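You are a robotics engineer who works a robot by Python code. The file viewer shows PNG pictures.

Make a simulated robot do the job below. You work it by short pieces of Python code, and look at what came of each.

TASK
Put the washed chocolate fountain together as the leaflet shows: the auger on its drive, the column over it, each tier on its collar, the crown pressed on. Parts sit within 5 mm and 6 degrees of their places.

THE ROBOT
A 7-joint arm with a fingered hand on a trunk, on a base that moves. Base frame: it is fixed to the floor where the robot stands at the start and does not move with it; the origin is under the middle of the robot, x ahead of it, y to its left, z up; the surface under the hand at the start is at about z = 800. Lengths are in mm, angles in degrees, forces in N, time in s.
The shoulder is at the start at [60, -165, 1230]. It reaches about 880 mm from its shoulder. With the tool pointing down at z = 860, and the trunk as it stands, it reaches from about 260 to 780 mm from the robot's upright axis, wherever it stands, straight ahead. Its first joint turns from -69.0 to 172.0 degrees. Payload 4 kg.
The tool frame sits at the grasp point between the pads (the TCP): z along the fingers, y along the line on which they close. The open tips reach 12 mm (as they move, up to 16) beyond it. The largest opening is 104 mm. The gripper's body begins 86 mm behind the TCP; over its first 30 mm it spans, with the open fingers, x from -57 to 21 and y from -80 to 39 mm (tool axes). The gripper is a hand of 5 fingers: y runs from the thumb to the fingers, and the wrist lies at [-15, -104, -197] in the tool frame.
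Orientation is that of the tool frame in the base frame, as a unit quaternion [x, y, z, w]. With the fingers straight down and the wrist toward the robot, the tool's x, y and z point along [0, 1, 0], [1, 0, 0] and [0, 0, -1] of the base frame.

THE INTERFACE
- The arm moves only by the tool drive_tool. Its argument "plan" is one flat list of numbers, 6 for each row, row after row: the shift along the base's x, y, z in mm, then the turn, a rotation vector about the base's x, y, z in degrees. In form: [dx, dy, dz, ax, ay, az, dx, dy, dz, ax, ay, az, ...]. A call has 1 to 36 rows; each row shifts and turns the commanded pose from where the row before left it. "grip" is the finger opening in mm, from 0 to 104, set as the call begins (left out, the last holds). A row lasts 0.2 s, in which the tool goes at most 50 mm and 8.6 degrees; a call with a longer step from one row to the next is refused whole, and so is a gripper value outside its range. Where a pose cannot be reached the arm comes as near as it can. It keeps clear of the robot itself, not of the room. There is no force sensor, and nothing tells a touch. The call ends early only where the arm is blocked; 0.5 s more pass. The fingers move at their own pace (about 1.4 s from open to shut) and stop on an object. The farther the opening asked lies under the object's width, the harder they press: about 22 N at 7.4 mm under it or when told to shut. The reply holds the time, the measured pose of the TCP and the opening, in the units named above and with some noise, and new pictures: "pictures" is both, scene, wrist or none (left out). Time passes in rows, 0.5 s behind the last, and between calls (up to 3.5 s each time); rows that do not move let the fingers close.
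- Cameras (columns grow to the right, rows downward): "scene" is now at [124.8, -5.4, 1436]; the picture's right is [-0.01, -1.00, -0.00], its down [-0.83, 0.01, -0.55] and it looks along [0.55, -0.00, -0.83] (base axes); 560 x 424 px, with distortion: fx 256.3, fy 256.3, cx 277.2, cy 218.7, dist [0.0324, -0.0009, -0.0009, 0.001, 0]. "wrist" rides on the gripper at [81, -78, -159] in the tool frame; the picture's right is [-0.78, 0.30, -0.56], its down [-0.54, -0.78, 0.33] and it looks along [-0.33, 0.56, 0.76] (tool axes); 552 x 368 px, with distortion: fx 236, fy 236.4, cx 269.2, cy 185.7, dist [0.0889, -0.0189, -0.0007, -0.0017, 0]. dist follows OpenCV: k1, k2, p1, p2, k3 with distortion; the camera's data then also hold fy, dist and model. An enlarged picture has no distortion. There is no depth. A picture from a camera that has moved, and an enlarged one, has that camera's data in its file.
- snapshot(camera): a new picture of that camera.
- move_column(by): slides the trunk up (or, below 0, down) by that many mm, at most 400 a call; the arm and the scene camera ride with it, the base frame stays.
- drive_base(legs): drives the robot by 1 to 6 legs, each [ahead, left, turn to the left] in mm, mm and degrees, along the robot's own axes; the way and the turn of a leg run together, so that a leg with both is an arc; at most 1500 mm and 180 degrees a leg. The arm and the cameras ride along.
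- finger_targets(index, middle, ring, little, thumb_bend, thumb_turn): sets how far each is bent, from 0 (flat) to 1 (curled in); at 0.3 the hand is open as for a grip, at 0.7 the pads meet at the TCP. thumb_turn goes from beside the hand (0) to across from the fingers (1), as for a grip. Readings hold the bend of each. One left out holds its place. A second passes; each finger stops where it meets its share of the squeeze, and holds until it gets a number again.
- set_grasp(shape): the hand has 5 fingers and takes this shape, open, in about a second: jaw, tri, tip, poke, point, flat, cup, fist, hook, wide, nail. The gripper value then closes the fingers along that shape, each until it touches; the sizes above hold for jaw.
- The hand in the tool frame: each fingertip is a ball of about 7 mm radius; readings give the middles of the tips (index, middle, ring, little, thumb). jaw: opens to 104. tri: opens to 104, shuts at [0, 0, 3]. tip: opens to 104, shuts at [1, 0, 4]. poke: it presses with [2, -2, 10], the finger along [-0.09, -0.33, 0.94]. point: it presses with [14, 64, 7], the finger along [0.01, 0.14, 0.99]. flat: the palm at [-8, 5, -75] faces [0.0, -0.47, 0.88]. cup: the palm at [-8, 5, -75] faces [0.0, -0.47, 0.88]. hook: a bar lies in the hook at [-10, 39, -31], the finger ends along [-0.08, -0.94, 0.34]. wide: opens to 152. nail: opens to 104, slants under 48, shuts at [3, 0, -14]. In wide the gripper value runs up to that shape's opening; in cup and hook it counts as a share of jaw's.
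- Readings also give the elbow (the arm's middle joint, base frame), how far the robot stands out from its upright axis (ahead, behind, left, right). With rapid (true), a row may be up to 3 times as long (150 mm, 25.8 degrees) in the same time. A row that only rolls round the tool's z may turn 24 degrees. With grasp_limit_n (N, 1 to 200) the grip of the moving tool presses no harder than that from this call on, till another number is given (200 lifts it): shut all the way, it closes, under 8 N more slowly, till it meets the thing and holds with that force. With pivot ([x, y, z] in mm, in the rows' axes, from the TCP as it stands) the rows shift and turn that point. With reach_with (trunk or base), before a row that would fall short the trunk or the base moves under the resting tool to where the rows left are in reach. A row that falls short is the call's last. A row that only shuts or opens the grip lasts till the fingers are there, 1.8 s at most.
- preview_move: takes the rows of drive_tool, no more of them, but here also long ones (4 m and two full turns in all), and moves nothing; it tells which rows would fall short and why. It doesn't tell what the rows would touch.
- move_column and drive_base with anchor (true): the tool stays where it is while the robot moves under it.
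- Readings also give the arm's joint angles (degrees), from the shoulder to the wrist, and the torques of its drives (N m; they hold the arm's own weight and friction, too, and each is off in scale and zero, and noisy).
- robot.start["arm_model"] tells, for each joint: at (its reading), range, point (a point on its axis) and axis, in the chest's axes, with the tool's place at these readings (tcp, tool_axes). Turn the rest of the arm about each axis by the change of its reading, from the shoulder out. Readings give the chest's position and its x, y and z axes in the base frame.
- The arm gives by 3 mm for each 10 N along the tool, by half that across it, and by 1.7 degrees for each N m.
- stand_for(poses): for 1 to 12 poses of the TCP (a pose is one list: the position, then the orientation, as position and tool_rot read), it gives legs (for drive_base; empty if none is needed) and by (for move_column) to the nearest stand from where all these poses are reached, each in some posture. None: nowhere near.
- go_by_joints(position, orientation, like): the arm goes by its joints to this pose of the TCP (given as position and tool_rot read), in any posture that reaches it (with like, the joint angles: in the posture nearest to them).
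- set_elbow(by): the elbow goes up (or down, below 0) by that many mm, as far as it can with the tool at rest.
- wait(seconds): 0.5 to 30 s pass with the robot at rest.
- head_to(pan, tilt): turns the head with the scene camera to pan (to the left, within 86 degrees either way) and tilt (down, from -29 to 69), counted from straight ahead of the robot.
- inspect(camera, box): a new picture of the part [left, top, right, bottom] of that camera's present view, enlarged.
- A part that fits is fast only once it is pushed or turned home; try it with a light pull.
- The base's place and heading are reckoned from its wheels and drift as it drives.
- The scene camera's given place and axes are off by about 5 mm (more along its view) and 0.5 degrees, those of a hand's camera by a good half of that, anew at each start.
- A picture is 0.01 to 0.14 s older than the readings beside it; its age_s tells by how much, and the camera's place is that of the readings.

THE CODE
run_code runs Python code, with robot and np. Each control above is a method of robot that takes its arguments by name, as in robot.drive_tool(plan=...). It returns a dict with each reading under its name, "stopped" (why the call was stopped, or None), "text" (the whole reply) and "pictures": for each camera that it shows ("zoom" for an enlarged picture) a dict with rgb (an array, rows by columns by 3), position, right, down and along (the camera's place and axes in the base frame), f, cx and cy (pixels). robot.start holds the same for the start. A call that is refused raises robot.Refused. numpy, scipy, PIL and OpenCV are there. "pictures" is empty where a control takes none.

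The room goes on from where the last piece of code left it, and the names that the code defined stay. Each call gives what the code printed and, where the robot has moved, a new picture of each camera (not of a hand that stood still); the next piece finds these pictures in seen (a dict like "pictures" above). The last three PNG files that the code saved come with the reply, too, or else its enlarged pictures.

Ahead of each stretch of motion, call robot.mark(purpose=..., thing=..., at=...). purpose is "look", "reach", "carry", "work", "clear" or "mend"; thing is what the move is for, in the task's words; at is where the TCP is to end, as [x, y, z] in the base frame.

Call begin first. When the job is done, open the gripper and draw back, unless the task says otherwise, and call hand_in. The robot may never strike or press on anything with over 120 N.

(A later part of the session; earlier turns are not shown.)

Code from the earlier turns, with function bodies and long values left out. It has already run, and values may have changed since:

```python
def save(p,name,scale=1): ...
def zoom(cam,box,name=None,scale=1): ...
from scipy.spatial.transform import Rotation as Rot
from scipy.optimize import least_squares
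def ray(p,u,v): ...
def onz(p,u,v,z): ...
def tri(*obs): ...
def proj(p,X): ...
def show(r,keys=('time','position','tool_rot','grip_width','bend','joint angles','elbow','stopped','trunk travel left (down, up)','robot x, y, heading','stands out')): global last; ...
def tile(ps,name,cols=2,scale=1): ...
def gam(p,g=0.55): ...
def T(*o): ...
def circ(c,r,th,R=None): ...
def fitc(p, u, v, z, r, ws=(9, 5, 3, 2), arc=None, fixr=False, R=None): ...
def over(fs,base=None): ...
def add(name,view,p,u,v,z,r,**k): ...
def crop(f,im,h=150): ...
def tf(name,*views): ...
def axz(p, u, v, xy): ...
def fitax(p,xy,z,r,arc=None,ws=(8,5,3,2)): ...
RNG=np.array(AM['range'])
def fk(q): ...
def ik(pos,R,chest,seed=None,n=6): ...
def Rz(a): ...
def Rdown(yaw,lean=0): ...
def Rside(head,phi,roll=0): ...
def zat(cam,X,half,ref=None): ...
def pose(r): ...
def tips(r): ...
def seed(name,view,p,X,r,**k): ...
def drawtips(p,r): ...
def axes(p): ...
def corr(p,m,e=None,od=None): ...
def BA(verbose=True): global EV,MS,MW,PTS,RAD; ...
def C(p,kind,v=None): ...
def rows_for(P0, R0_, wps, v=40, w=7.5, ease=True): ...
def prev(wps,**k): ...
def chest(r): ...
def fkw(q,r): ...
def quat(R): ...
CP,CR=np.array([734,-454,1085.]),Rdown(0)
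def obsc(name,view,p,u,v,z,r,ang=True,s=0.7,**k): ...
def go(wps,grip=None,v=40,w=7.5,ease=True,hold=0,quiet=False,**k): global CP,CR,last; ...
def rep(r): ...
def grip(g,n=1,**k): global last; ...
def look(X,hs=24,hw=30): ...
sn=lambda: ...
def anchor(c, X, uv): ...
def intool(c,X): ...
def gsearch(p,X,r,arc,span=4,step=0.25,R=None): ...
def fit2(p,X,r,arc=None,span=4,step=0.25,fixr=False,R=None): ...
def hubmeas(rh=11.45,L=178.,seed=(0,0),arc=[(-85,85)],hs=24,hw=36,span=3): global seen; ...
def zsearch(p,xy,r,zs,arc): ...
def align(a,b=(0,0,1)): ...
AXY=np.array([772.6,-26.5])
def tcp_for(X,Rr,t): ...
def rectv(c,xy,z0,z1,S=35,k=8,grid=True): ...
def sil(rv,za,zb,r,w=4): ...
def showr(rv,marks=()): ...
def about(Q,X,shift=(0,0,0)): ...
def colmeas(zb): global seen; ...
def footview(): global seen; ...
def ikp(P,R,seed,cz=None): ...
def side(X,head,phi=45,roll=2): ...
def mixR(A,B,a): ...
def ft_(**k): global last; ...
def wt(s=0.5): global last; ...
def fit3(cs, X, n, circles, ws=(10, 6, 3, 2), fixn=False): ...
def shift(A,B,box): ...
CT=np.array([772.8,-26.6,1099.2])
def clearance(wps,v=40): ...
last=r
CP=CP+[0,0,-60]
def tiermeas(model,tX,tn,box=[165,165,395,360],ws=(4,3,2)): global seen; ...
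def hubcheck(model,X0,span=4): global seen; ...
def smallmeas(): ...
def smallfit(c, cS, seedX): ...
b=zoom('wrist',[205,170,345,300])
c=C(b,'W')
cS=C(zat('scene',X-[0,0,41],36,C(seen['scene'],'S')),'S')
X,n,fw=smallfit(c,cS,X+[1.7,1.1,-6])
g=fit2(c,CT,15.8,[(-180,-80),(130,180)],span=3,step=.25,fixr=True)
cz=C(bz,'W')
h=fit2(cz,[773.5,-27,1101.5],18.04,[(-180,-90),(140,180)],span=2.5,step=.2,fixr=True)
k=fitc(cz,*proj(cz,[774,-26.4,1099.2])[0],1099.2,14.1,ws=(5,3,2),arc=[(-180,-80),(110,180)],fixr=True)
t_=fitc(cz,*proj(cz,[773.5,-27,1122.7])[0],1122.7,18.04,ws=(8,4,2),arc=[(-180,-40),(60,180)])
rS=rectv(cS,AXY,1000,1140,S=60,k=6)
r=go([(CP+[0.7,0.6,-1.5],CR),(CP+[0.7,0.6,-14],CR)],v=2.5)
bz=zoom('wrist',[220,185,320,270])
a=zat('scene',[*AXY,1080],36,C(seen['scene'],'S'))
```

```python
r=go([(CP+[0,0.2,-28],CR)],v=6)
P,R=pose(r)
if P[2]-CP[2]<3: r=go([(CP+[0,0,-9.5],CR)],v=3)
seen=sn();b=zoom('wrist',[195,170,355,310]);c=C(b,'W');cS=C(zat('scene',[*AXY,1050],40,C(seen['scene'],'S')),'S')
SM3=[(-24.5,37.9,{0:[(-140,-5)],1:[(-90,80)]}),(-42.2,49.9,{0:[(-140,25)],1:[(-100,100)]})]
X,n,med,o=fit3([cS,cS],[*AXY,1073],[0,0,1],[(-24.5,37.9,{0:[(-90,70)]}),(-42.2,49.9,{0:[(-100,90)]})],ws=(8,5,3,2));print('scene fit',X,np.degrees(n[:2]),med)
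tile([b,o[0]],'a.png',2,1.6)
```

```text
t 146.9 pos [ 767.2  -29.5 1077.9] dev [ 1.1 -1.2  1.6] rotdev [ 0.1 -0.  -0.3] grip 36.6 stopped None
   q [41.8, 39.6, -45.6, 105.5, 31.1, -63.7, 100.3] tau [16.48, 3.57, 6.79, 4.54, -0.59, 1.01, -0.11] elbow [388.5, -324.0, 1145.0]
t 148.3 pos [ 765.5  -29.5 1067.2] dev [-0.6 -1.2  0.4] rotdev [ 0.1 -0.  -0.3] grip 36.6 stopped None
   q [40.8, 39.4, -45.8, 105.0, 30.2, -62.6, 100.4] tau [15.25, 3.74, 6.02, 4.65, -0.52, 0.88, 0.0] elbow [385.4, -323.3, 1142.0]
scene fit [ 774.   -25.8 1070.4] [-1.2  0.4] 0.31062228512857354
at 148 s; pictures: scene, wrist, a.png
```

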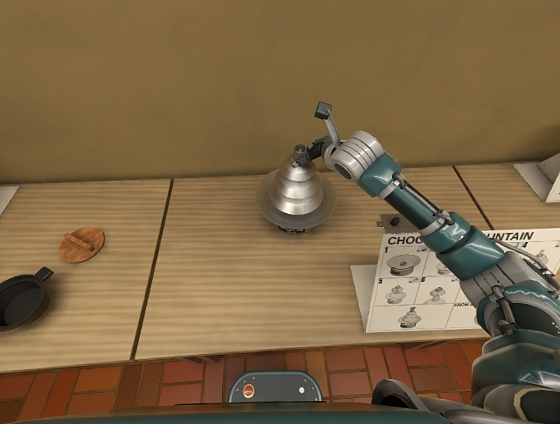

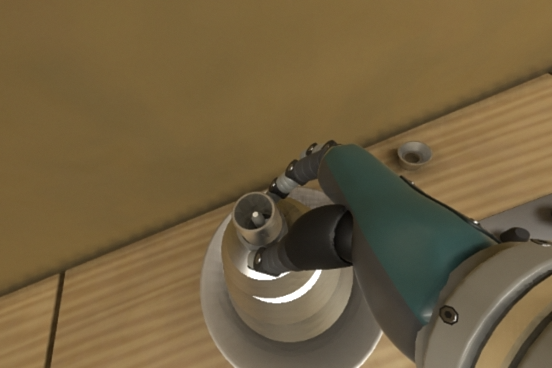

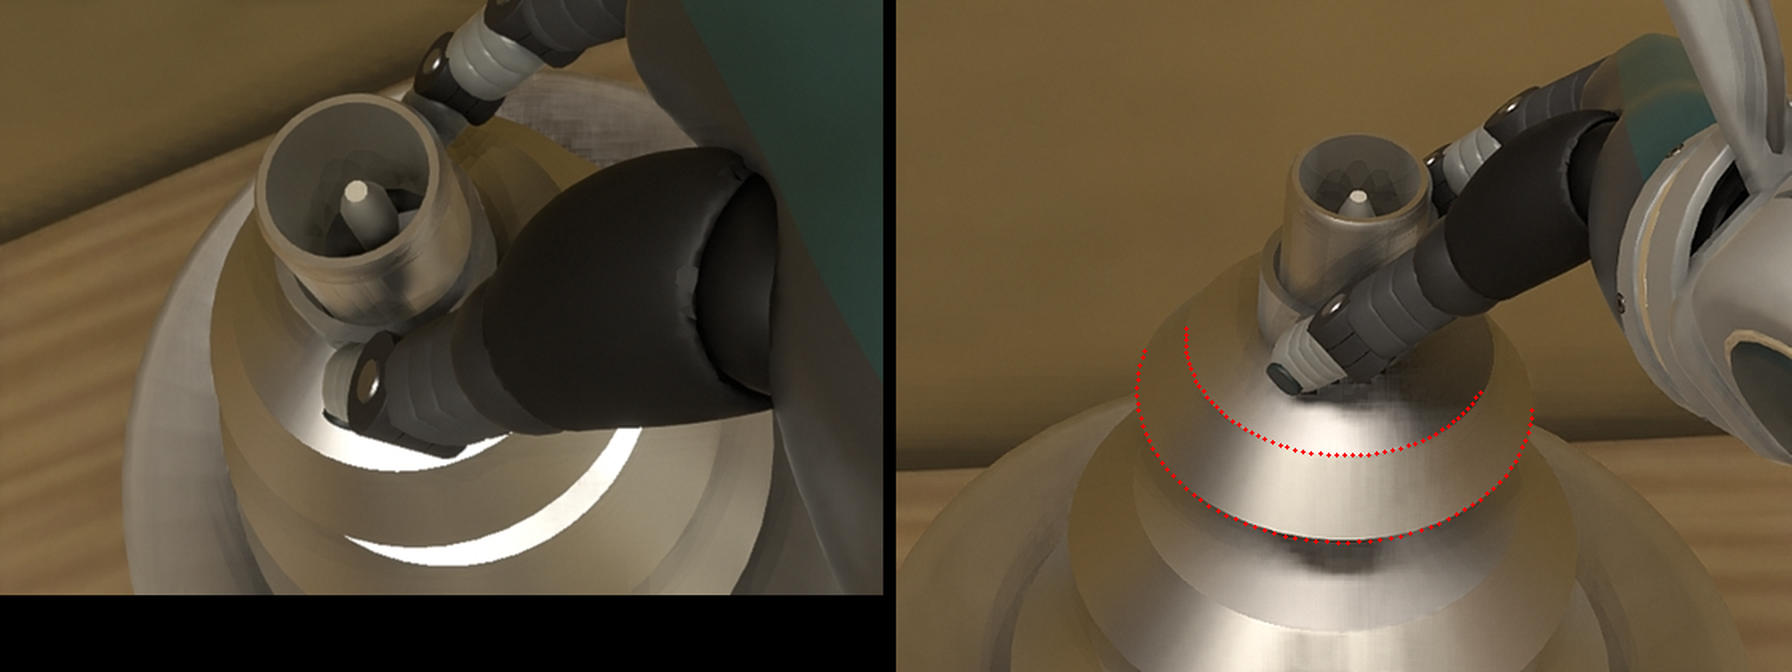

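```python
r=go([(CP+[0,0,-2.5],CR)],v=3)
P,R=pose(r)
if r['joint torques'][0]<14.5:
    robot.mark(purpose='clear',thing='small tier',at=[735,-80,1110])
    r=ft_(index=0.38,thumb_bend=0.58)
```

```text
t 148.8 pos [ 765.1  -29.1 1067.9] dev [-1.  -0.8  3.6] rotdev [ 0.1 -0.2 -0.3] grip 36.2 stopped None
   q [40.6, 39.4, -45.8, 105.1, 29.9, -62.4, 100.4] tau [13.77, 4.51, 5.47, 4.09, -0.46, 0.62, -0.08] elbow [385.2, -324.1, 1140.3]
149.7 [5.7, 48.2, 4.0] [-1.4, -30.3, 5.9] [0.38, 0.1, 0.08, 0.0, 0.33, 1.0] 62.7
at 150 s; pictures: scene, wrist
```

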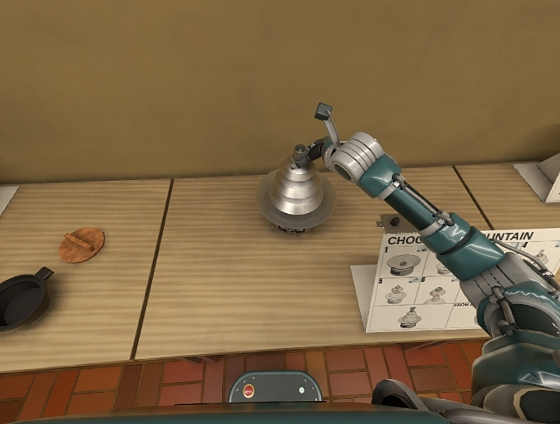

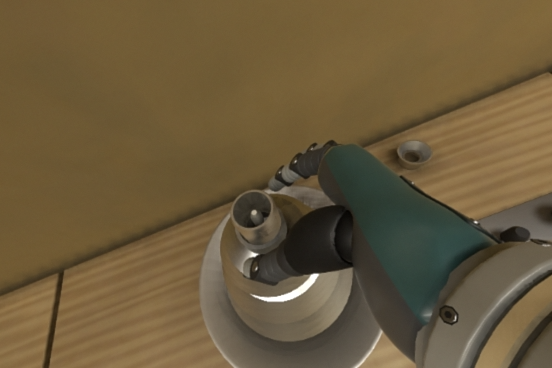

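```python
OBST=[(17,1099),(20.7,1073),(30,1053),(38,1048),(50,1031),(50.4,997),(67.5,977),(85,923),(127,912)]
def armclear(pts):
    # least distance of upper arm / forearm centre lines from the leaflet panel
    A=np.array([387,-201,801.]);B=np.array([535,-190,1068.]);D=np.array([10,-420,3.])
    Lf=(A[None,None]+np.linspace(0,1,15)[:,None,None]*(B-A)+np.linspace(0,1,43)[None,:,None]*D).reshape(-1,3)
    out=[]
    for a,b in ((pts[1],pts[3]),(pts[3],pts[5])):
        S=a+np.linspace(0,1,33)[:,None]*(b-a);out.append(round(float(np.linalg.norm(S[:,None]-Lf[None],axis=2).min())))
    return out
def ik_el(pos,R,c,seed,ez):
    def res(q):
        p,Rr,pts=fk(q);return np.r_[p+c-pos,300*Rot.from_matrix(Rr@R.T).as_rotvec(),0.02*(pts[3,2]+c[2]-ez)]
    o=least_squares(res,np.array(seed,float),bounds=(RNG[:,0],RNG[:,1]));pts=fk(o.x)[2]+c
    return '%.1f'%np.linalg.norm(o.fun[:6]),np.round(o.x).astype(int).tolist(),np.round(pts[3]).tolist(),armclear(pts)
for dx,cz in ((90,1340),(105,1340),(105,1370)):
    c_=np.array([140+dx,47,cz]);print(dx,cz)
    for ez in (1100,1180,1240):
        print('  grasp',ik_el(np.array([914,-323,812.]),Rdown(-20),c_,[55,35,-70,40,70,-35,10],ez))
    print('  pre  ',ik_el(np.array([914,-323,900.]),Rdown(-20),c_,[55,35,-70,40,70,-35,10],1250))
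    print('  top  ',ik_el(np.array([773,-27,1110.]),Rdown(-20),c_,[70,35,-70,100,40,-80,80],1280))
```

```text
90 1340
  grasp ('0.0', [42, 13, 15, 31, 0, -38, 0], [524.0, -198.0, 1110.0], [43, 36])
  grasp ('0.0', [57, 32, -89, 31, 62, -25, 41], [540.0, -278.0, 1180.0], [111, 96])
  grasp ('0.0', [71, 26, -147, 31, 110, -11, 45], [577.0, -252.0, 1223.0], [160, 141])
  pre   ('0.0', [70, 44, -101, 54, 59, -33, 55], [531.0, -335.0, 1250.0], [181, 155])
  top   ('0.0', [77, 38, -80, 113, 44, -97, 90], [563.0, -306.0, 1280.0], [213, 213])
105 1340
  grasp ('0.0', [37, 22, -12, 40, 16, -41, 15], [509.0, -239.0, 1100.0], [41, 23])
  grasp ('0.0', [55, 36, -86, 40, 53, -27, 49], [539.0, -300.0, 1180.0], [111, 95])
  grasp ('0.0', [74, 29, -147, 40, 82, -10, 71], [590.0, -267.0, 1240.0], [179, 157])
  pre   ('0.0', [69, 47, -99, 59, 54, -35, 59], [533.0, -349.0, 1250.0], [181, 156])
  top   ('0.0', [77, 39, -80, 116, 44, -98, 92], [575.0, -310.0, 1280.0], [214, 214])
105 1370
  grasp ('0.0', [41, 13, 15, 28, 0, -34, 0], [534.0, -199.0, 1134.0], [66, 60])
  grasp ('0.0', [50, 29, -72, 28, 52, -25, 35], [542.0, -265.0, 1180.0], [112, 97])
  grasp ('0.0', [66, 24, -147, 28, 112, -9, 43], [584.0, -245.0, 1229.0], [168, 148])
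  pre   ('0.0', [62, 44, -91, 54, 51, -34, 55], [531.0, -337.0, 1250.0], [181, 155])
  top   ('0.0', [70, 38, -78, 115, 38, -98, 90], [568.0, -308.0, 1280.0], [213, 213])
at 150 s; pictures: none, as the robot has not moved
```

```python
f_=np.array([np.cos(np.radians(58)),np.sin(np.radians(58)),0]);r_=np.array([f_[1],-f_[0],0])
Rc=Rdown(-20)
w1=[(CP-12*f_+[0,0,12],CR),(CP-50*f_+[0,0,45],CR)]
w2=[(np.array([738,-130,1140.]),mixR(CR,Rc,.4)),(np.array([745,-230,1130.]),Rc)]
print(clearance(w1+w2));prev(w1+w2)
r=go(w1,v=22)
robot.mark(purpose='reach',thing='crown',at=[914,-323,812])
r=go(w2,v=36,grip=74);print(r['shape'],r['fingertips'],r['bend'])
r=robot.move_column(by=30);last=r;CP=CP+[0,0,30];rep(r)
```

```text
(np.float64(7.3), 4, array([ 763.,  -33., 1070.]))
11 every row is in reach
fingertips at the last pose, as now bent (base frame): [[792.0, -241.0, 1127.0], [827.0, -273.0, 1138.0], [817.0, -291.0, 1146.0], [797.0, -305.0, 1166.0], [716.0, -221.0, 1125.0]]
t 151.4 pos [ 738.8  -71.6 1110.4] dev [-0.8 -0.9  1.1] rotdev [ 0.1 -0.  -0.3] grip 63.2 stopped None
   q [40.8, 48.4, -42.0, 112.8, 37.7, -64.7, 99.9] tau [14.37, 5.08, 6.79, 3.27, -0.43, 0.92, -0.13] elbow [362.1, -362.4, 1173.2]
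t 153.5 pos [ 745.8 -231.6 1131.3] dev [ 0.8 -1.6  1.3] rotdev [ 0.1 -0.1 -0.2] grip 74.2 stopped None
   q [61.7, 55.0, -53.1, 101.2, 44.9, -85.0, 56.4] tau [14.86, 4.79, 6.87, 2.43, -0.68, 0.55, 0.01] elbow [383.9, -386.1, 1250.6]
jaw [[6.4, 44.3, 4.3], [-10.9, 45.5, 4.1], [-27.7, 44.6, 0.4], [-43.0, 46.4, -14.0], [-0.1, -44.9, 2.8]] [0.42, 0.41, 0.41, 0.42, 0.41, 0.99]
t 154.6 pos [ 745.8 -231.8 1160. ] dev [ 0.8 -1.8  0. ] rotdev [ 0.2 -0.1 -0.2] grip 74.2 stopped None
   q [61.8, 55.1, -53.5, 101.2, 45.0, -84.8, 56.6] tau [16.09, 4.27, 7.5, 2.28, -0.49, 0.38, 0.01] elbow [383.7, -390.3, 1279.1]
at 155 s; pictures: scene, wrist
```

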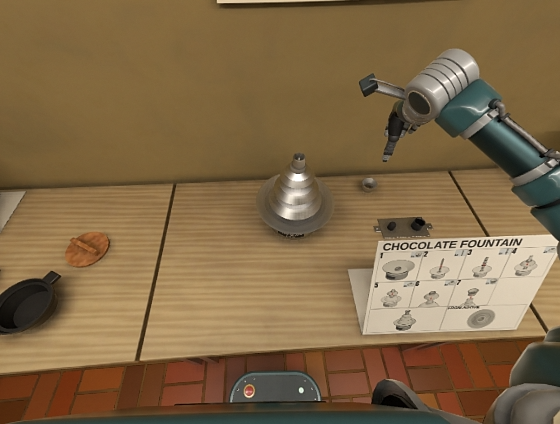

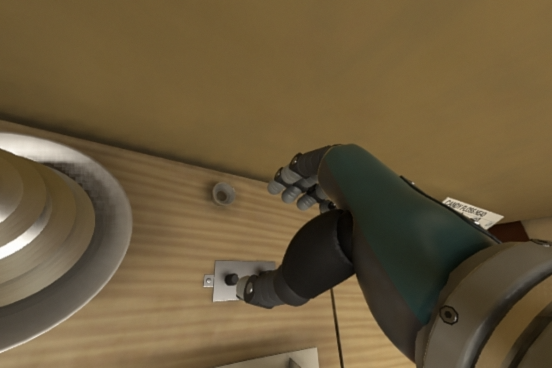

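```python
def stack(axy):
    global seen
    seen=sn();a=zat('scene',[*axy,990],46,C(seen['scene'],'S'));c=C(a,'S');fs=[]
    for nm,z,rr,arc in [('bowl rim',912,127,[(-120,120)]),('large rim',923,84.7,[(-80,80)]),('middle rim',977,67.5,[(-85,85)]),('small rim',1030.7,49.9,[(-90,90)])]:
        f=fit2(c,[*axy,z],rr,arc,span=4,step=.5);fs.append(f);print(nm,'if at z',z,':',f['c'][:2],'r %.1f med %.2f'%(f['r'],f['med']))
    return a,c,fs
a,c,fs=stack(AXY);ft=fit2(c,CT,14.1,None,span=3);print('column top',ft['c'])
cr0=fit2(C(zat('scene',[914,-323,820],24,C(seen['scene'],'S')),'S'),[914.4,-323.2,831.2],26.4,None,span=3);print('crown',cr0['c'],cr0['r'])
tile([over(fs+[ft])],'a.png',1,2)
r=robot.drive_base(legs=[[105,0,0]]);last=r;show(r);print(r['chest position'])
```

```text
bowl rim if at z 912 : [771.7 -27. ] r 127.6 med 0.03
large rim if at z 923 : [772.4 -26.5] r 84.8 med 0.06
middle rim if at z 977 : [772.7 -26.4] r 68.0 med 0.07
small rim if at z 1030.7 : [771.4 -25.7] r 49.7 med 0.07
column top [ 773.1  -27.  1099.2]
crown [ 913.7 -323.9  831.2] 26.404601780152856
time : 156.3
position : [851.8, -230.3, 1160.0]
tool_rot : [0.82, 0.573, 0.002, 0.0]
grip_width : 74.2
bend : [0.42, 0.41, 0.41, 0.42, 0.41, 0.99]
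joint angles : [61.9, 55.0, -53.5, 101.1, 45.0, -84.8, 56.5]
elbow : [490.5, -388.8, 1280.3]
stopped : None
trunk travel left (down, up) : [-862.0, 48.0]
robot x, y, heading : [235.5, 47.9, 0.1]
stands out : [677.0, 240.0, 240.0, 517.0]
[245.0, 43.4, 1368.4]
at 156 s; pictures: scene, wrist, a.png
```

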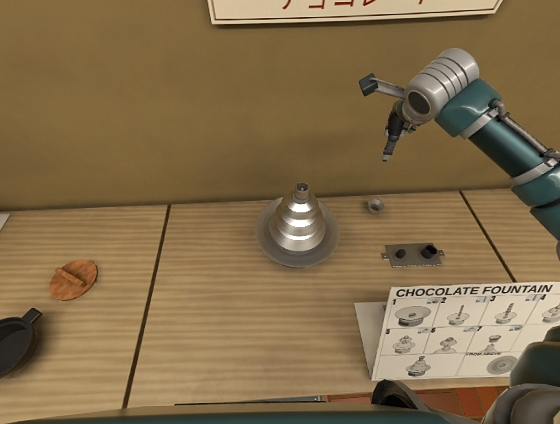

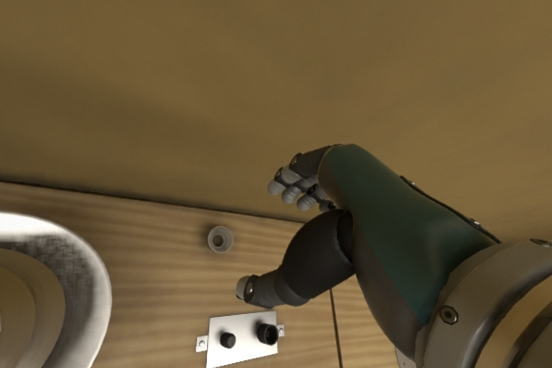

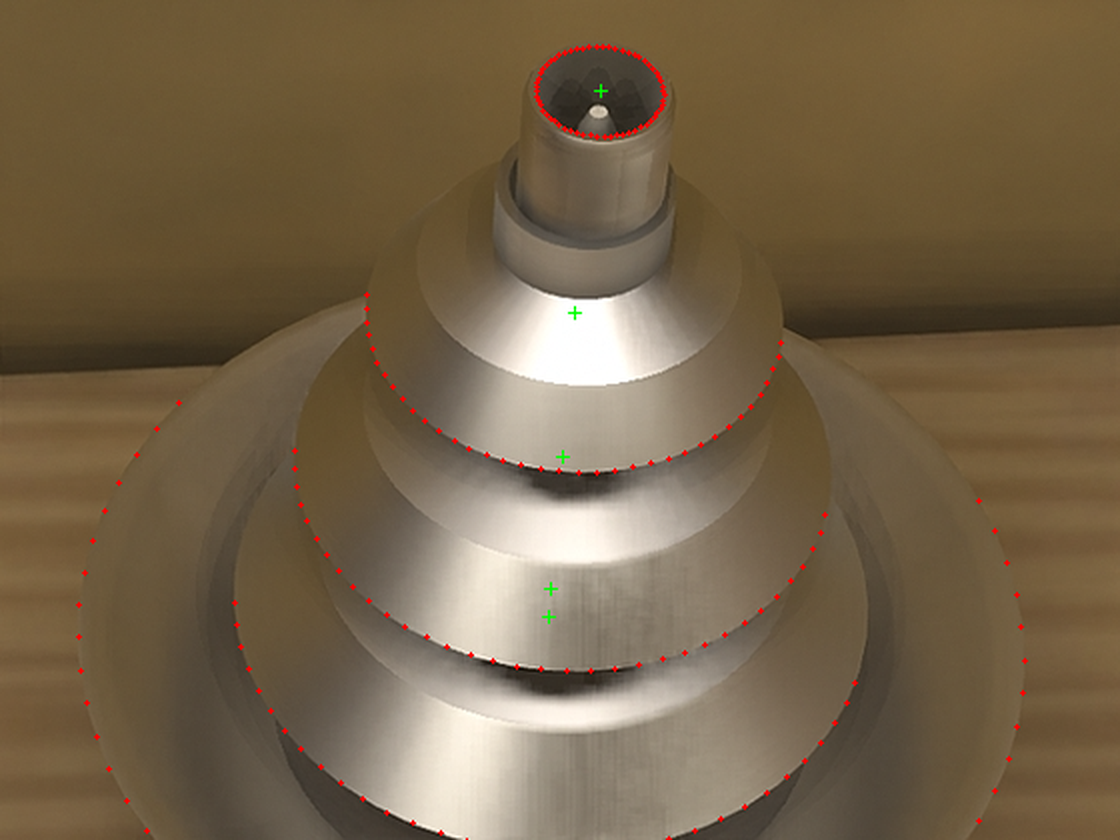

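```python
CP=np.array([851.0,-228.5,1160.]);CR=Rz(0.3)@CR
seen=sn()
zc=C(zat('scene',[914,-323,820],24,C(seen['scene'],'S')),'S');zw=C(zat('wrist',[914,-323,820],30,C(seen['wrist'],'W')),'W')
f1=fit2(zc,[914.4,-323.2,831.2],26.4,None,span=8,step=.5);f2=fit2(zw,[914.4,-323.2,831.2],26.4,None,span=8,step=.5)
print('crown',f1['c'],f1['r'],f1['med'],f2['c'],f2['r'],f2['med'])
zt_=C(zat('scene',CT,24,C(seen['scene'],'S')),'S');f3=fit2(zt_,CT,14.1,None,span=7,step=.5);print('col',f3['c'],f3['r'],f3['med'])
cw=C(seen['wrist'],'W');print('table back edge',[onz(cw,u,v,800) for u,v in [(100,193),(200,208),(260,217)]])
xy=f2['c'][:2]
for rr in (12,12.5,13,15.5,16,17.4): print(rr,zsearch(zw,xy,rr,np.arange(795,830,.25),[(120,240)])[:4])
tile([over([f1]),gam(dict(rgb=over([f2])),.7),over([f3])],'a.png',3)
```

```text
crown [ 913.5 -324.4  831.2] 26.413524328152494 0.14025602618389377 [ 912.1 -322.9  831.2] 26.33345224935116 0.07548106937229587
col [ 772.7  -27.7 1099.2] 14.134460397047574 0.10742174999416199
table back edge [array([977. , -95.2, 800. ]), array([ 983., -278.,  800.]), array([ 989.3, -438.7,  800. ])]
12 [(814.5, 0.14), (818.5, 0.076), (826.5, 0.022), (802.2, 0.018)]
12.5 [(813.2, 0.157), (817.2, 0.082), (825.5, 0.023), (800.8, 0.018)]
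13 [(812.0, 0.177), (816.2, 0.089), (824.2, 0.023), (806.5, 0.017)]
15.5 [(805.5, 0.152), (810.2, 0.056), (819.2, 0.028), (823.8, 0.02)]
16 [(804.5, 0.139), (801.2, 0.052), (809.0, 0.048), (818.0, 0.03)]
17.4 [(801.2, 0.107), (797.8, 0.037), (797.2, 0.037), (806.2, 0.034)]
at 156 s; pictures: a.png
```

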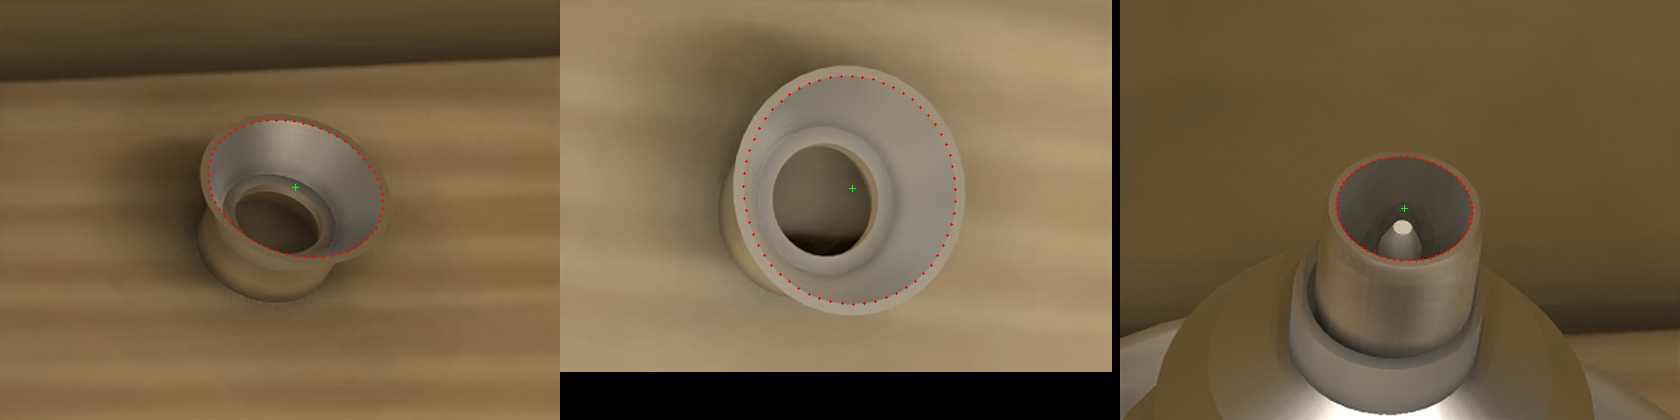

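```python
CRN=np.array([913,-323.7]);Rc=Rdown(-20)
Pc=np.r_[CRN,0]-Rc@np.array([-2.3,0,0])
wps=[(np.array([895,-300,1040.]),Rc),(Pc+[-2,0,950],Rc),(Pc+[0,0,925],Rc)]
prev(wps+[(Pc+[0,0,814.5],Rc)])
r=go(wps,v=34,grip=68)
pts=fkw(r['joint angles'],r)[2];print('clearance of centre lines from leaflet',armclear(pts))
```

```text
12 every row is in reach
fingertips at the last pose, as now bent (base frame): [[956.0, -333.0, 811.0], [951.0, -349.0, 811.0], [946.0, -364.0, 815.0], [941.0, -380.0, 829.0], [871.0, -308.0, 811.0]]
t 158.9 pos [ 912.9 -324.1  924.5] dev [-0.9 -2.6 -0.5] rotdev [ 0.1 -0.2 -0.1] grip 68.4 stopped None
   q [47.8, 44.1, -57.1, 60.9, 38.6, -46.7, 43.9] tau [17.82, 7.11, 5.8, 3.43, -0.42, 0.56, 0.05] elbow [497.3, -341.3, 1205.4]
clearance of centre lines from leaflet [141, 121]
at 159 s; pictures: scene, wrist
```

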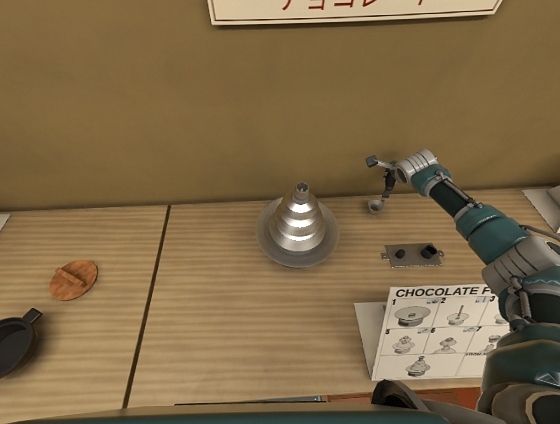

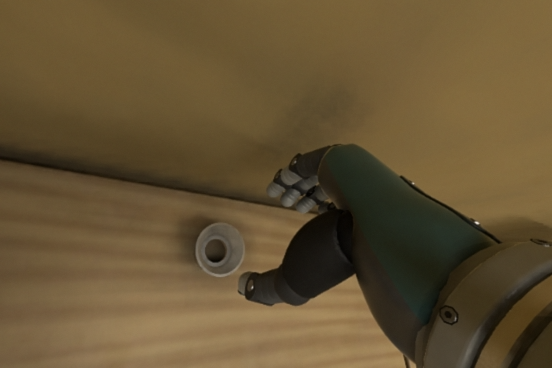

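```python
def swivel(pts):
    s,e,w=pts[1],pts[3],pts[5];u=(w-s)/np.linalg.norm(w-s);v=(e-s)-u*((e-s)@u);up=np.array([0,0,1.])-u*u[2];up/=np.linalg.norm(up)
    return np.degrees(np.arcsin(v@up/np.linalg.norm(v)))
print('swivel now',swivel(pts))
c_=chest(last)[0]
for sw in (swivel(pts),swivel(pts)-15,swivel(pts)+20):
    def res(q):
        p,Rr,pp=fk(q);return np.r_[p+c_-(Pc+[0,0,814.5]),300*Rot.from_matrix(Rr@Rc.T).as_rotvec(),0.3*(swivel(pp)-sw)]
    o=least_squares(res,np.array(last['joint angles']));pp=fk(o.x)[2]+c_;print(round(sw),np.round(o.x),np.round(pp[3]),armclear(pp))
seen=sn();P,R=pose(last)
zw=C(zat('wrist',[*CRN,820],45,C(seen['wrist'],'W')),'W');f2=fit2(zw,[*CRN,831.2],26.4,None,span=4,step=.5);print(f2['c'],f2['r'],f2['med'])
tile([gam(dict(rgb=over([f2])),.7)],'a.png',1,1.5)
```

```text
swivel now -15.652362044759947
-16 [ 47.  29. -60.  31.  42. -28.  35.] [ 533. -271. 1169.] [101, 86]
-31 [ 43.  27. -44.  31.  34. -31.  28.] [ 526. -261. 1155.] [88, 73]
4 [ 53.  31. -82.  31.  54. -24.  43.] [ 544. -278. 1189.] [121, 104]
[ 913.  -324.2  831.2] 26.36223316963786 0.02479302773448777
at 159 s; pictures: a.png
```

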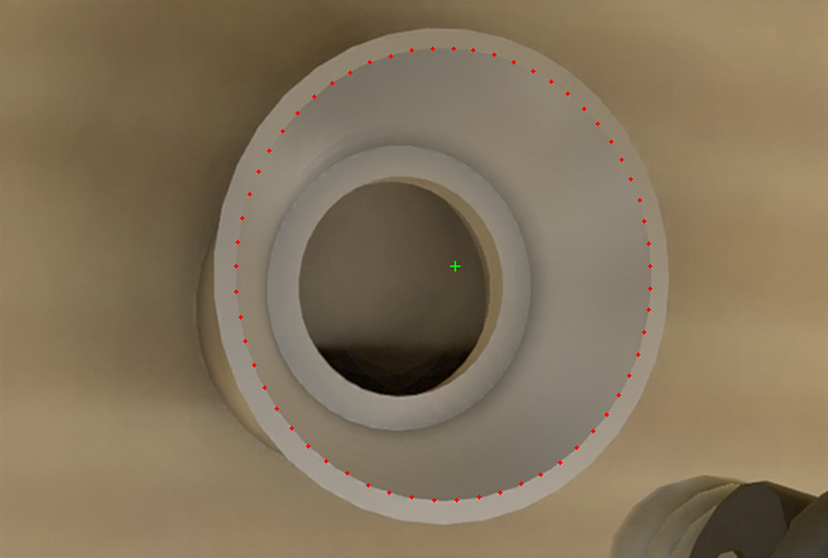

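```python
CRN=np.array([913,-324.]);Pc=np.r_[CRN,0]-Rc@np.array([-2.0,0.5,0])
r=go([(Pc+[0.3,1.0,850],Rc)],v=22)
P,R=pose(r);e=(P-Pc)[:2];print('off',e,armclear(fkw(r['joint angles'],r)[2]))
if np.linalg.norm(e)<4:
    r=go([(np.r_[CP[:2]-0.7*e,838],Rc),(np.r_[CP[:2]-0.7*e,814.5],Rc)],v=9);print(armclear(fkw(r['joint angles'],r)[2]),r['fingertips'])
seen=sn();P,R=pose(last)
b=zoom('wrist',[205,150,355,300]);zw=C(b,'W');f2=fit2(zw,[*CRN,831.2],26.4,[(-180,0),(110,180)],span=4,step=.5);print(f2['c'],f2['r'],f2['med'],R.T@(f2['c']-P))
tile([gam(dict(rgb=over([f2])),.7),zat('scene',[*CRN,830],26,C(seen['scene'],'S'))],'a.png',2,1.5)
```

```text
t 160.5 pos [ 912.7 -323.5  849. ] dev [-0.8 -2.6 -1. ] rotdev [ 0.1 -0.2 -0.1] grip 68.4 stopped None
   q [46.0, 36.6, -59.3, 45.8, 37.9, -35.7, 42.0] tau [17.12, 6.08, 5.44, 3.07, -0.27, 0.68, -0.05] elbow [510.7, -307.2, 1179.5]
off [-0.5 -1.6] [112, 91]
t 162.6 pos [ 913.5 -321.7  814.7] dev [-0.4 -1.8  0.2] rotdev [ 0.3 -0.2 -0.5] grip 68.4 stopped None
   q [46.4, 30.5, -59.2, 33.7, 39.8, -29.4, 37.6] tau [17.78, 5.94, 3.16, 2.62, -0.1, 0.69, 0.0] elbow [528.0, -273.5, 1167.1]
[99, 83] [[6.6, 40.7, 3.4], [-11.3, 41.3, 3.4], [-27.0, 42.5, 0.6], [-43.2, 44.5, -13.1], [0.2, -42.2, 2.5]]
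[ 912.3 -324.7  831.2] 26.404447082169558 0.11042581899720189 [ -3.1  -0.  -16.5]
at 163 s; pictures: scene, wrist, a.png
```

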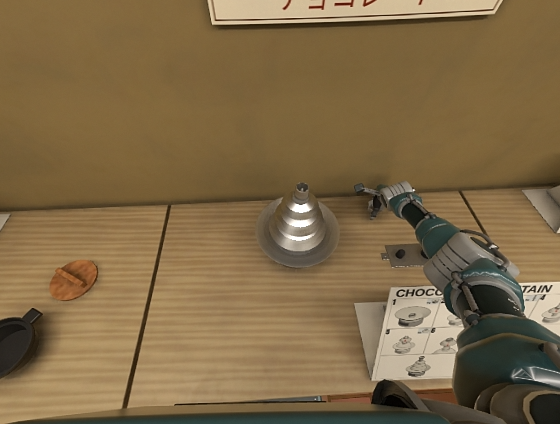

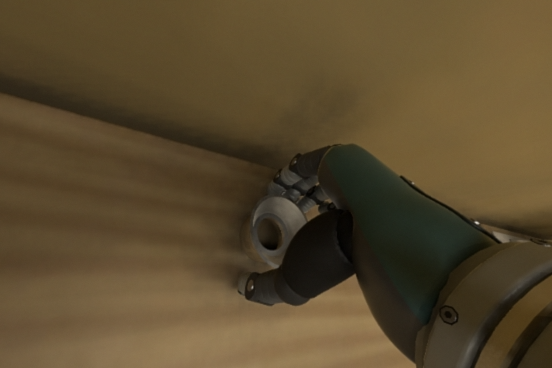

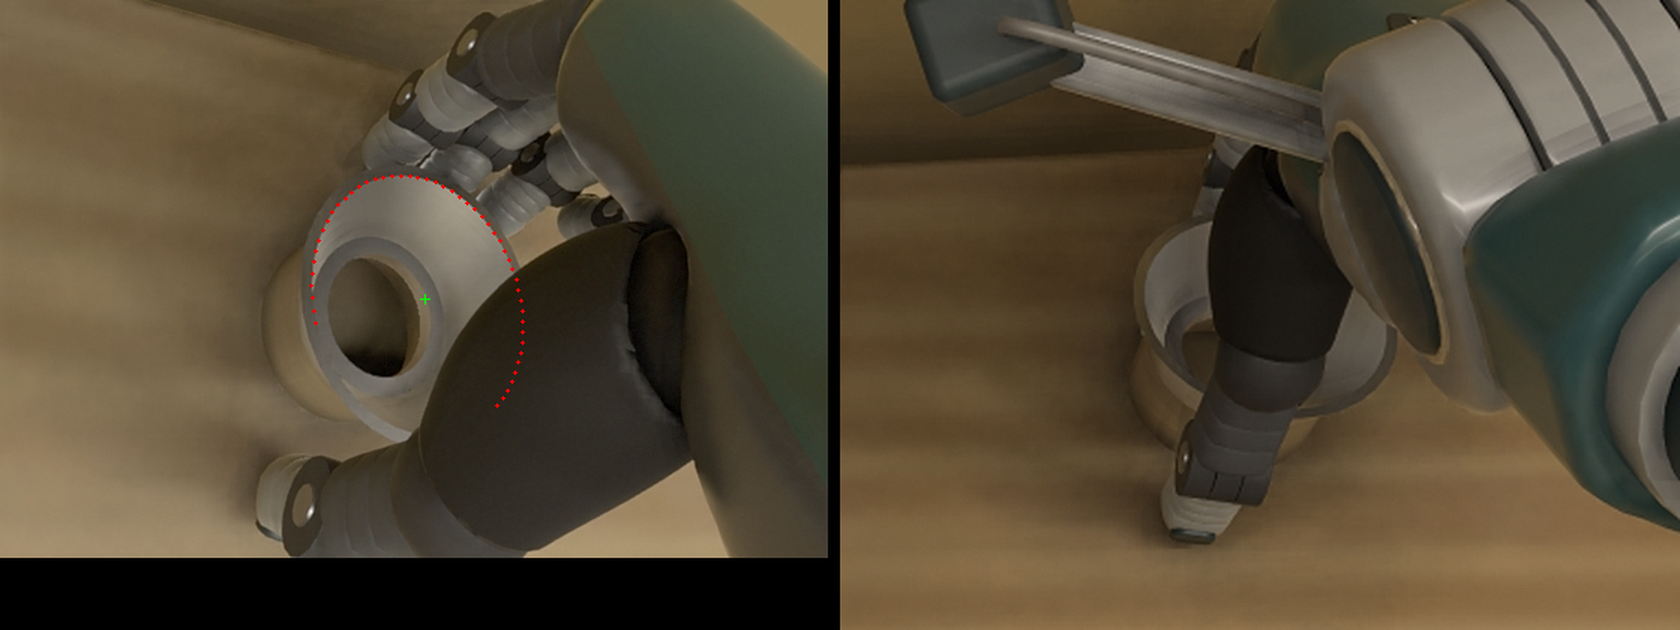

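```python
r=grip(30,grasp_limit_n=22)
seen=sn();P,R=pose(last)
b=zoom('wrist',[205,150,355,300]);zw=C(b,'W')
CRM=[(0,28.6,{0:[(-180,-30),(150,180)]}),(0,26.4,{0:[(-180,-50),(140,180)]}),(-15.2,13,{0:[(-180,-70),(100,180)]}),(-31.2,20.4,{0:[(-60,20)]})]
X,n,med,o=fit3([zw],f2['c'],[0,0,1],CRM,ws=(6,4,2,2));print(X,np.degrees(n[:2]),med,R.T@(X-P))
tile([gam(dict(rgb=o[0]),.7)],'a.png',1,2)
```

```text
t 164.1 pos [ 913.6 -321.5  814.5] dev [-0.3 -1.6  0. ] rotdev [ 0.3 -0.2 -0.5] grip 33.5 stopped None
   q [46.4, 30.5, -59.2, 33.6, 39.9, -29.4, 37.6] tau [17.98, 6.12, 3.31, 3.04, -0.15, 0.61, 0.03] elbow [524.5, -277.5, 1166.0]
   tips [[6.1, 23.3, 4.0], [-11.6, 24.4, 4.2], [-27.0, 16.7, -0.3], [-44.1, 18.3, -13.4], [0.2, -25.0, 2.4]] [0.57, 0.57, 0.63, 0.62, 0.56, 1.0]
[ 916.6 -327.5  829.6] [ 6.8 -2.1] 0.4857896291897097 [ -4.5   5.  -15.1]
at 164 s; pictures: scene, wrist, a.png
```

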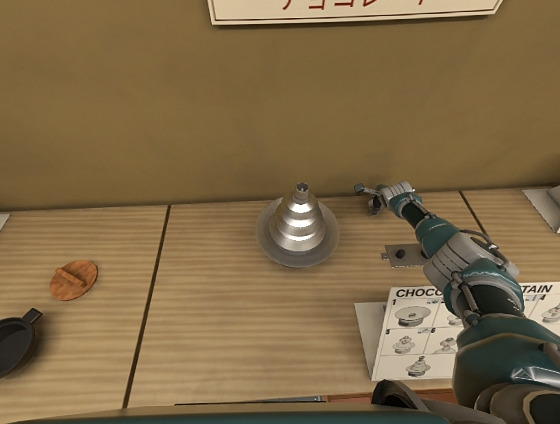

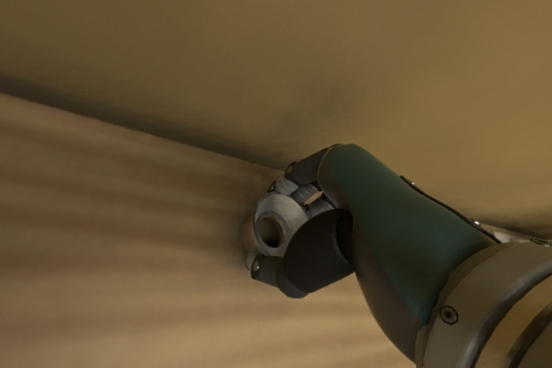

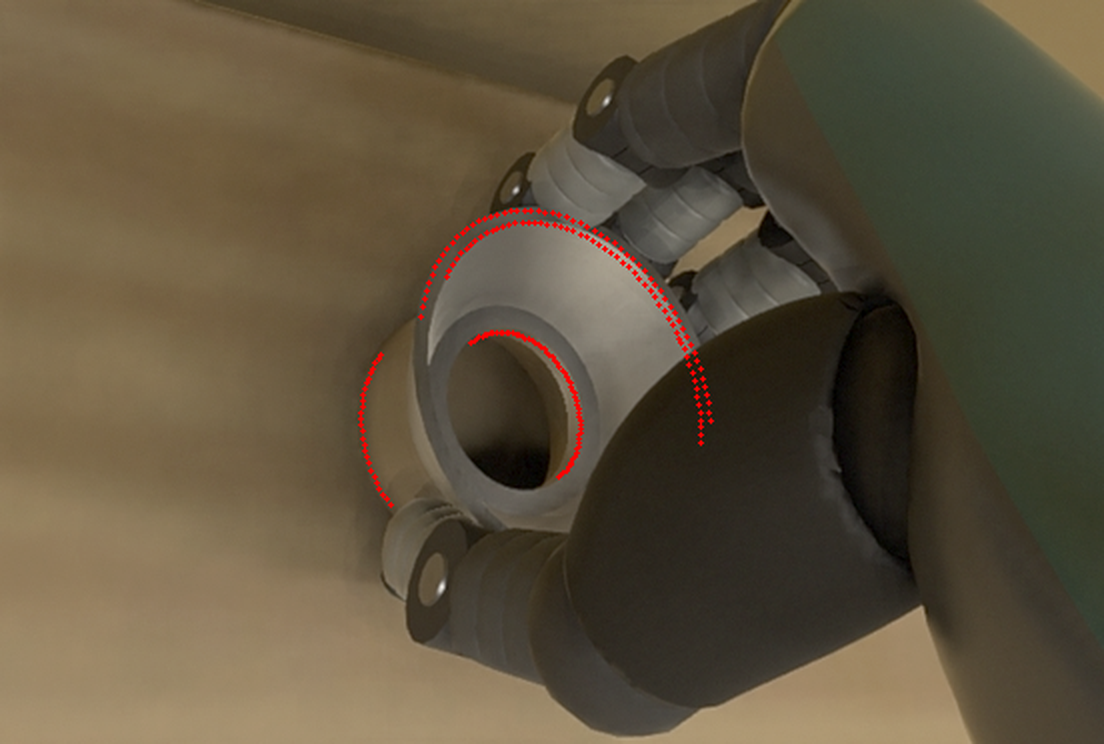

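```python
cT=f2['p'];xy=f2['c'][:2];fs=[]
for nm,z,rr,arc in [('rim out',831.2,28.6,[(-180,10)]),('lip top in',817,13,[(-180,180)]),('lip out',817.5,17.3,[(-180,-60),(110,180)]),('foot',800,20.4,[(-70,30)])]:
    g=fit2(cT,[*xy,z],rr,arc,span=2);z2,off=axz(cT,*g['uv'],xy);print(nm,z2,off,round(g['ang']*np.linalg.norm(np.r_[xy,z2]-cT['position']),2),round(g['med'],2));fs.append(g)
tile([gam(dict(rgb=over(fs)),.7)],'a.png',1,2)
```

```text
rim out 831.3 1.1 27.39 0.27
lip top in 815.3 0.1 13.28 0.14
lip out 814.6 1.1 18.39 0.3
foot 802.1 0.7 20.74 0.25
at 164 s; pictures: a.png
```

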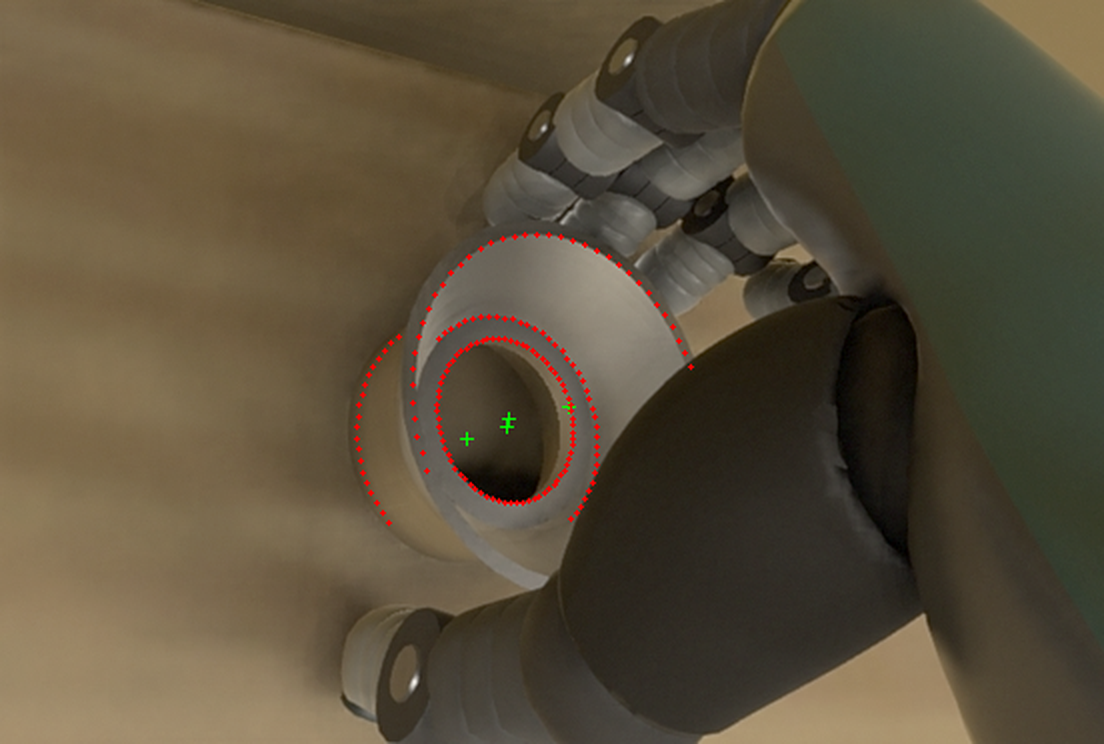

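```python
robot.mark(purpose='carry',thing='crown',at=[773,-27,1102])
r=go([(CP+[0,0,25],CR),(CP+[-25,15,150],CR)],v=28);print(r['fingertips'],armclear(fkw(r['joint angles'],r)[2]))
seen=sn();P,R=pose(last)
b=zoom('wrist',[215,165,335,285]);zw=C(b,'W');zs=C(zat('scene',P,26,C(seen['scene'],'S')),'S')
CRM=[(0,26.4,{0:[(-180,-45),(150,180)]}),(-15.9,13.28,{0:[(-180,180)]}),(-31.2,20.7,{0:[(-60,15)]})]
g=fit2(zw,P+R@np.array([-3,1.5,-0.8]),13.28,None,span=4,fixr=True)
X,n,med,o=fit3([zw],g['c']+[0,0,15.9],[0,0,1],CRM,ws=(6,4,2,2));print(X,np.degrees(n[:2]),med,R.T@(X-P))
tile([gam(dict(rgb=o[0]),.7),zs],'a.png',2,1.6)
```

```text
t 166.9 pos [ 887.  -306.3  965. ] dev [-1.9 -1.4  0.5] rotdev [ 0.3 -0.2 -0.5] grip 33.4 stopped None
   q [46.8, 50.3, -56.4, 75.8, 37.1, -55.0, 50.7] tau [16.26, 7.06, 6.88, 2.91, -0.41, 0.64, -0.02] elbow [476.4, -370.6, 1216.7]
[[7.1, 22.7, 5.0], [-10.3, 23.5, 3.9], [-27.0, 16.7, -0.3], [-44.1, 18.3, -13.4], [-0.4, -25.4, 1.2]] [159, 134]
[ 888.4 -309.   982.6] [ 1.6 -1.5] 0.23746262984989924 [ -2.    2.3 -17.6]
at 167 s; pictures: scene, wrist, a.png
```

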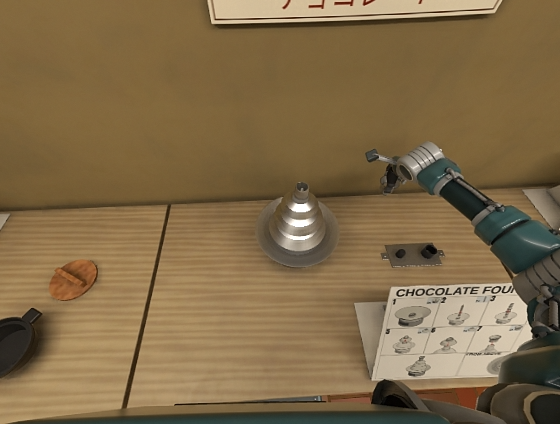

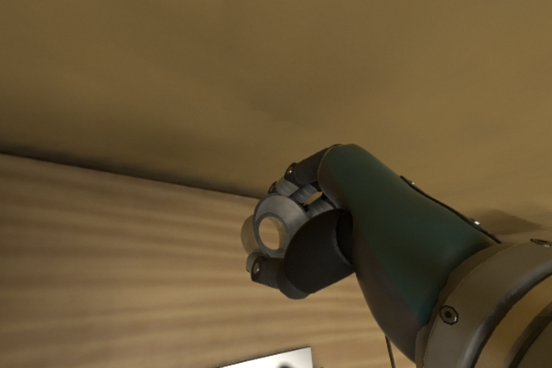

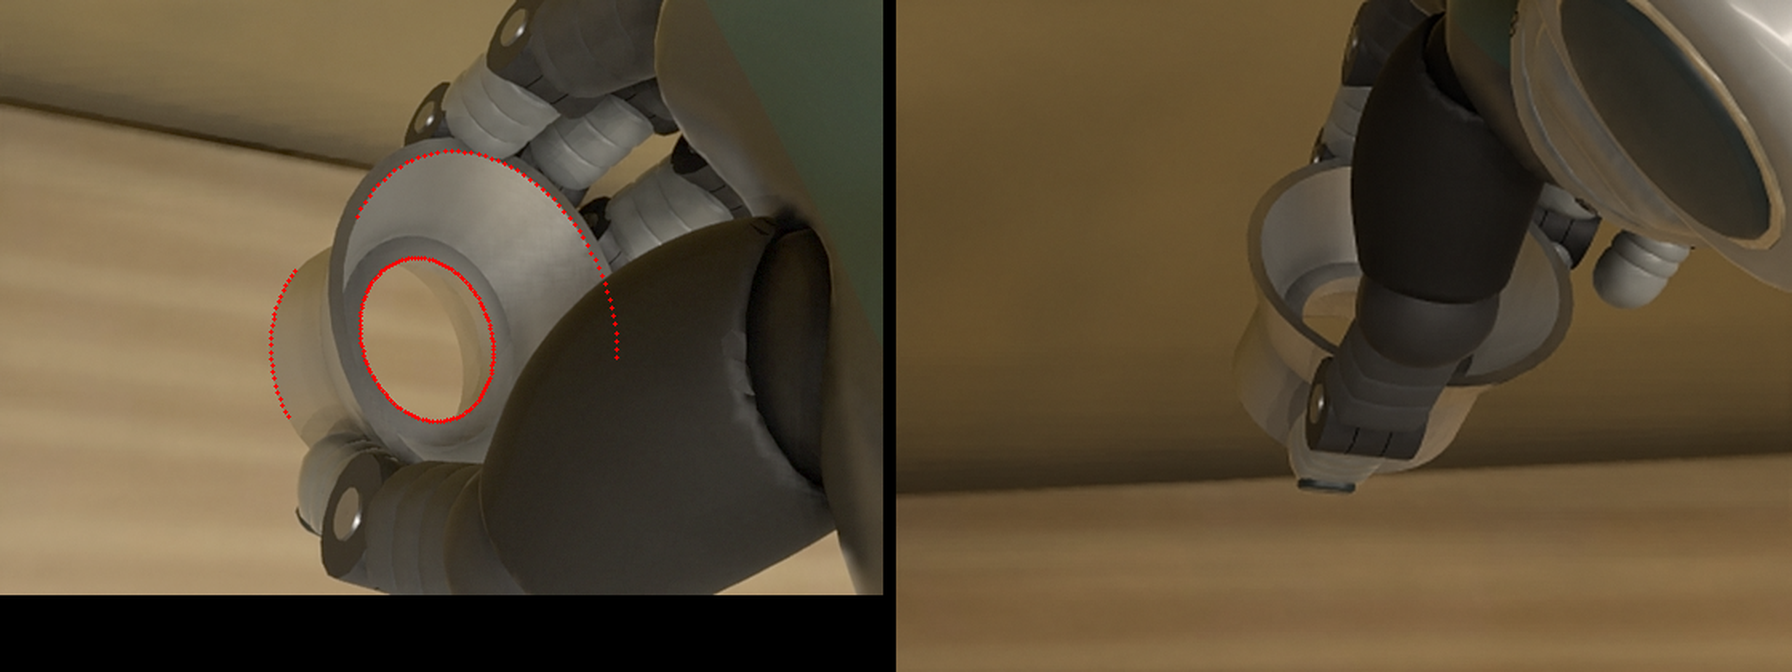

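```python
P,R=pose(last);tX=R.T@(X-P);tn=R.T@n
CT=np.array([772.7,-27.3,1099.2]);AXY=CT[:2].copy()
Rl=align(CR@(tn*0.7+0.3*np.array([0,0,-1.])))@CR;Rf=Rz(25)@Rl
wps=[(tcp_for([840,-220,1110],mixR(Rl,Rf,.4),tX),mixR(Rl,Rf,.4)),(tcp_for([790,-100,1165],Rf,tX),Rf),(tcp_for([*AXY+[0,-1],1162],Rf,tX),Rf),(tcp_for([*AXY+[0,-1],1139],Rf,tX),Rf)]
prev(wps)
r=go(wps,v=36);print(r['fingertips'])
def crownmeas(name='a.png'):
    global seen
    seen=sn();P,R=pose(last)
    zw=C(zoom('wrist',[205,175,325,295]),'W');zs=C(zat('scene',[*AXY,1102],24,C(seen['scene'],'S')),'S')
    X,n,med,o=fit3([zw],P+R@tX,R@tn,CRM,ws=(6,4,2,2));print('crown top',X,'tilt',np.degrees(n[:2]),round(med,2),'in tool',R.T@(X-P))
    rS=rectv(zs,AXY,1050,1160,S=38,k=7);rW=rectv(zw,AXY,1040,1150,S=38,k=7)
    tile([showr(rS,(17,20.7,28.6)),showr(rW,(17,20.7,28.6))],name);tile([gam(dict(rgb=o[0]),.75),zs],'b.png',2,1.6)
    return X,n,zw,zs,rS,rW
X,n,zw,zs,rS,rW=crownmeas()
```

```text
13 every row is in reach
fingertips at the last pose, as now bent (base frame): [[792.0, -21.0, 1118.0], [795.0, -38.0, 1118.0], [789.0, -54.0, 1122.0], [792.0, -70.0, 1135.0], [744.0, -31.0, 1119.0]]
t 170.1 pos [ 769.3  -27.9 1120.9] dev [-1.4 -1.3 -0.5] rotdev [ 0.2  0.2 -0.4] grip 33.1 stopped None
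   q [57.3, 41.5, -61.1, 119.4, 37.1, -88.0, 60.0] tau [15.2, 2.05, 6.59, 2.62, -0.69, 0.5, -0.02] elbow [533.9, -330.3, 1234.3]
[[7.1, 22.7, 5.0], [-10.3, 23.5, 3.9], [-27.0, 16.7, -0.3], [-44.1, 18.3, -13.4], [0.0, -25.6, 3.5]]
crown top [ 770.3  -28.5 1138.8] tilt [ 0.8 -0.4] 0.24 in tool [ -0.7   1.4 -17.8]
at 170 s; pictures: scene, wrist, a.png, b.png
```

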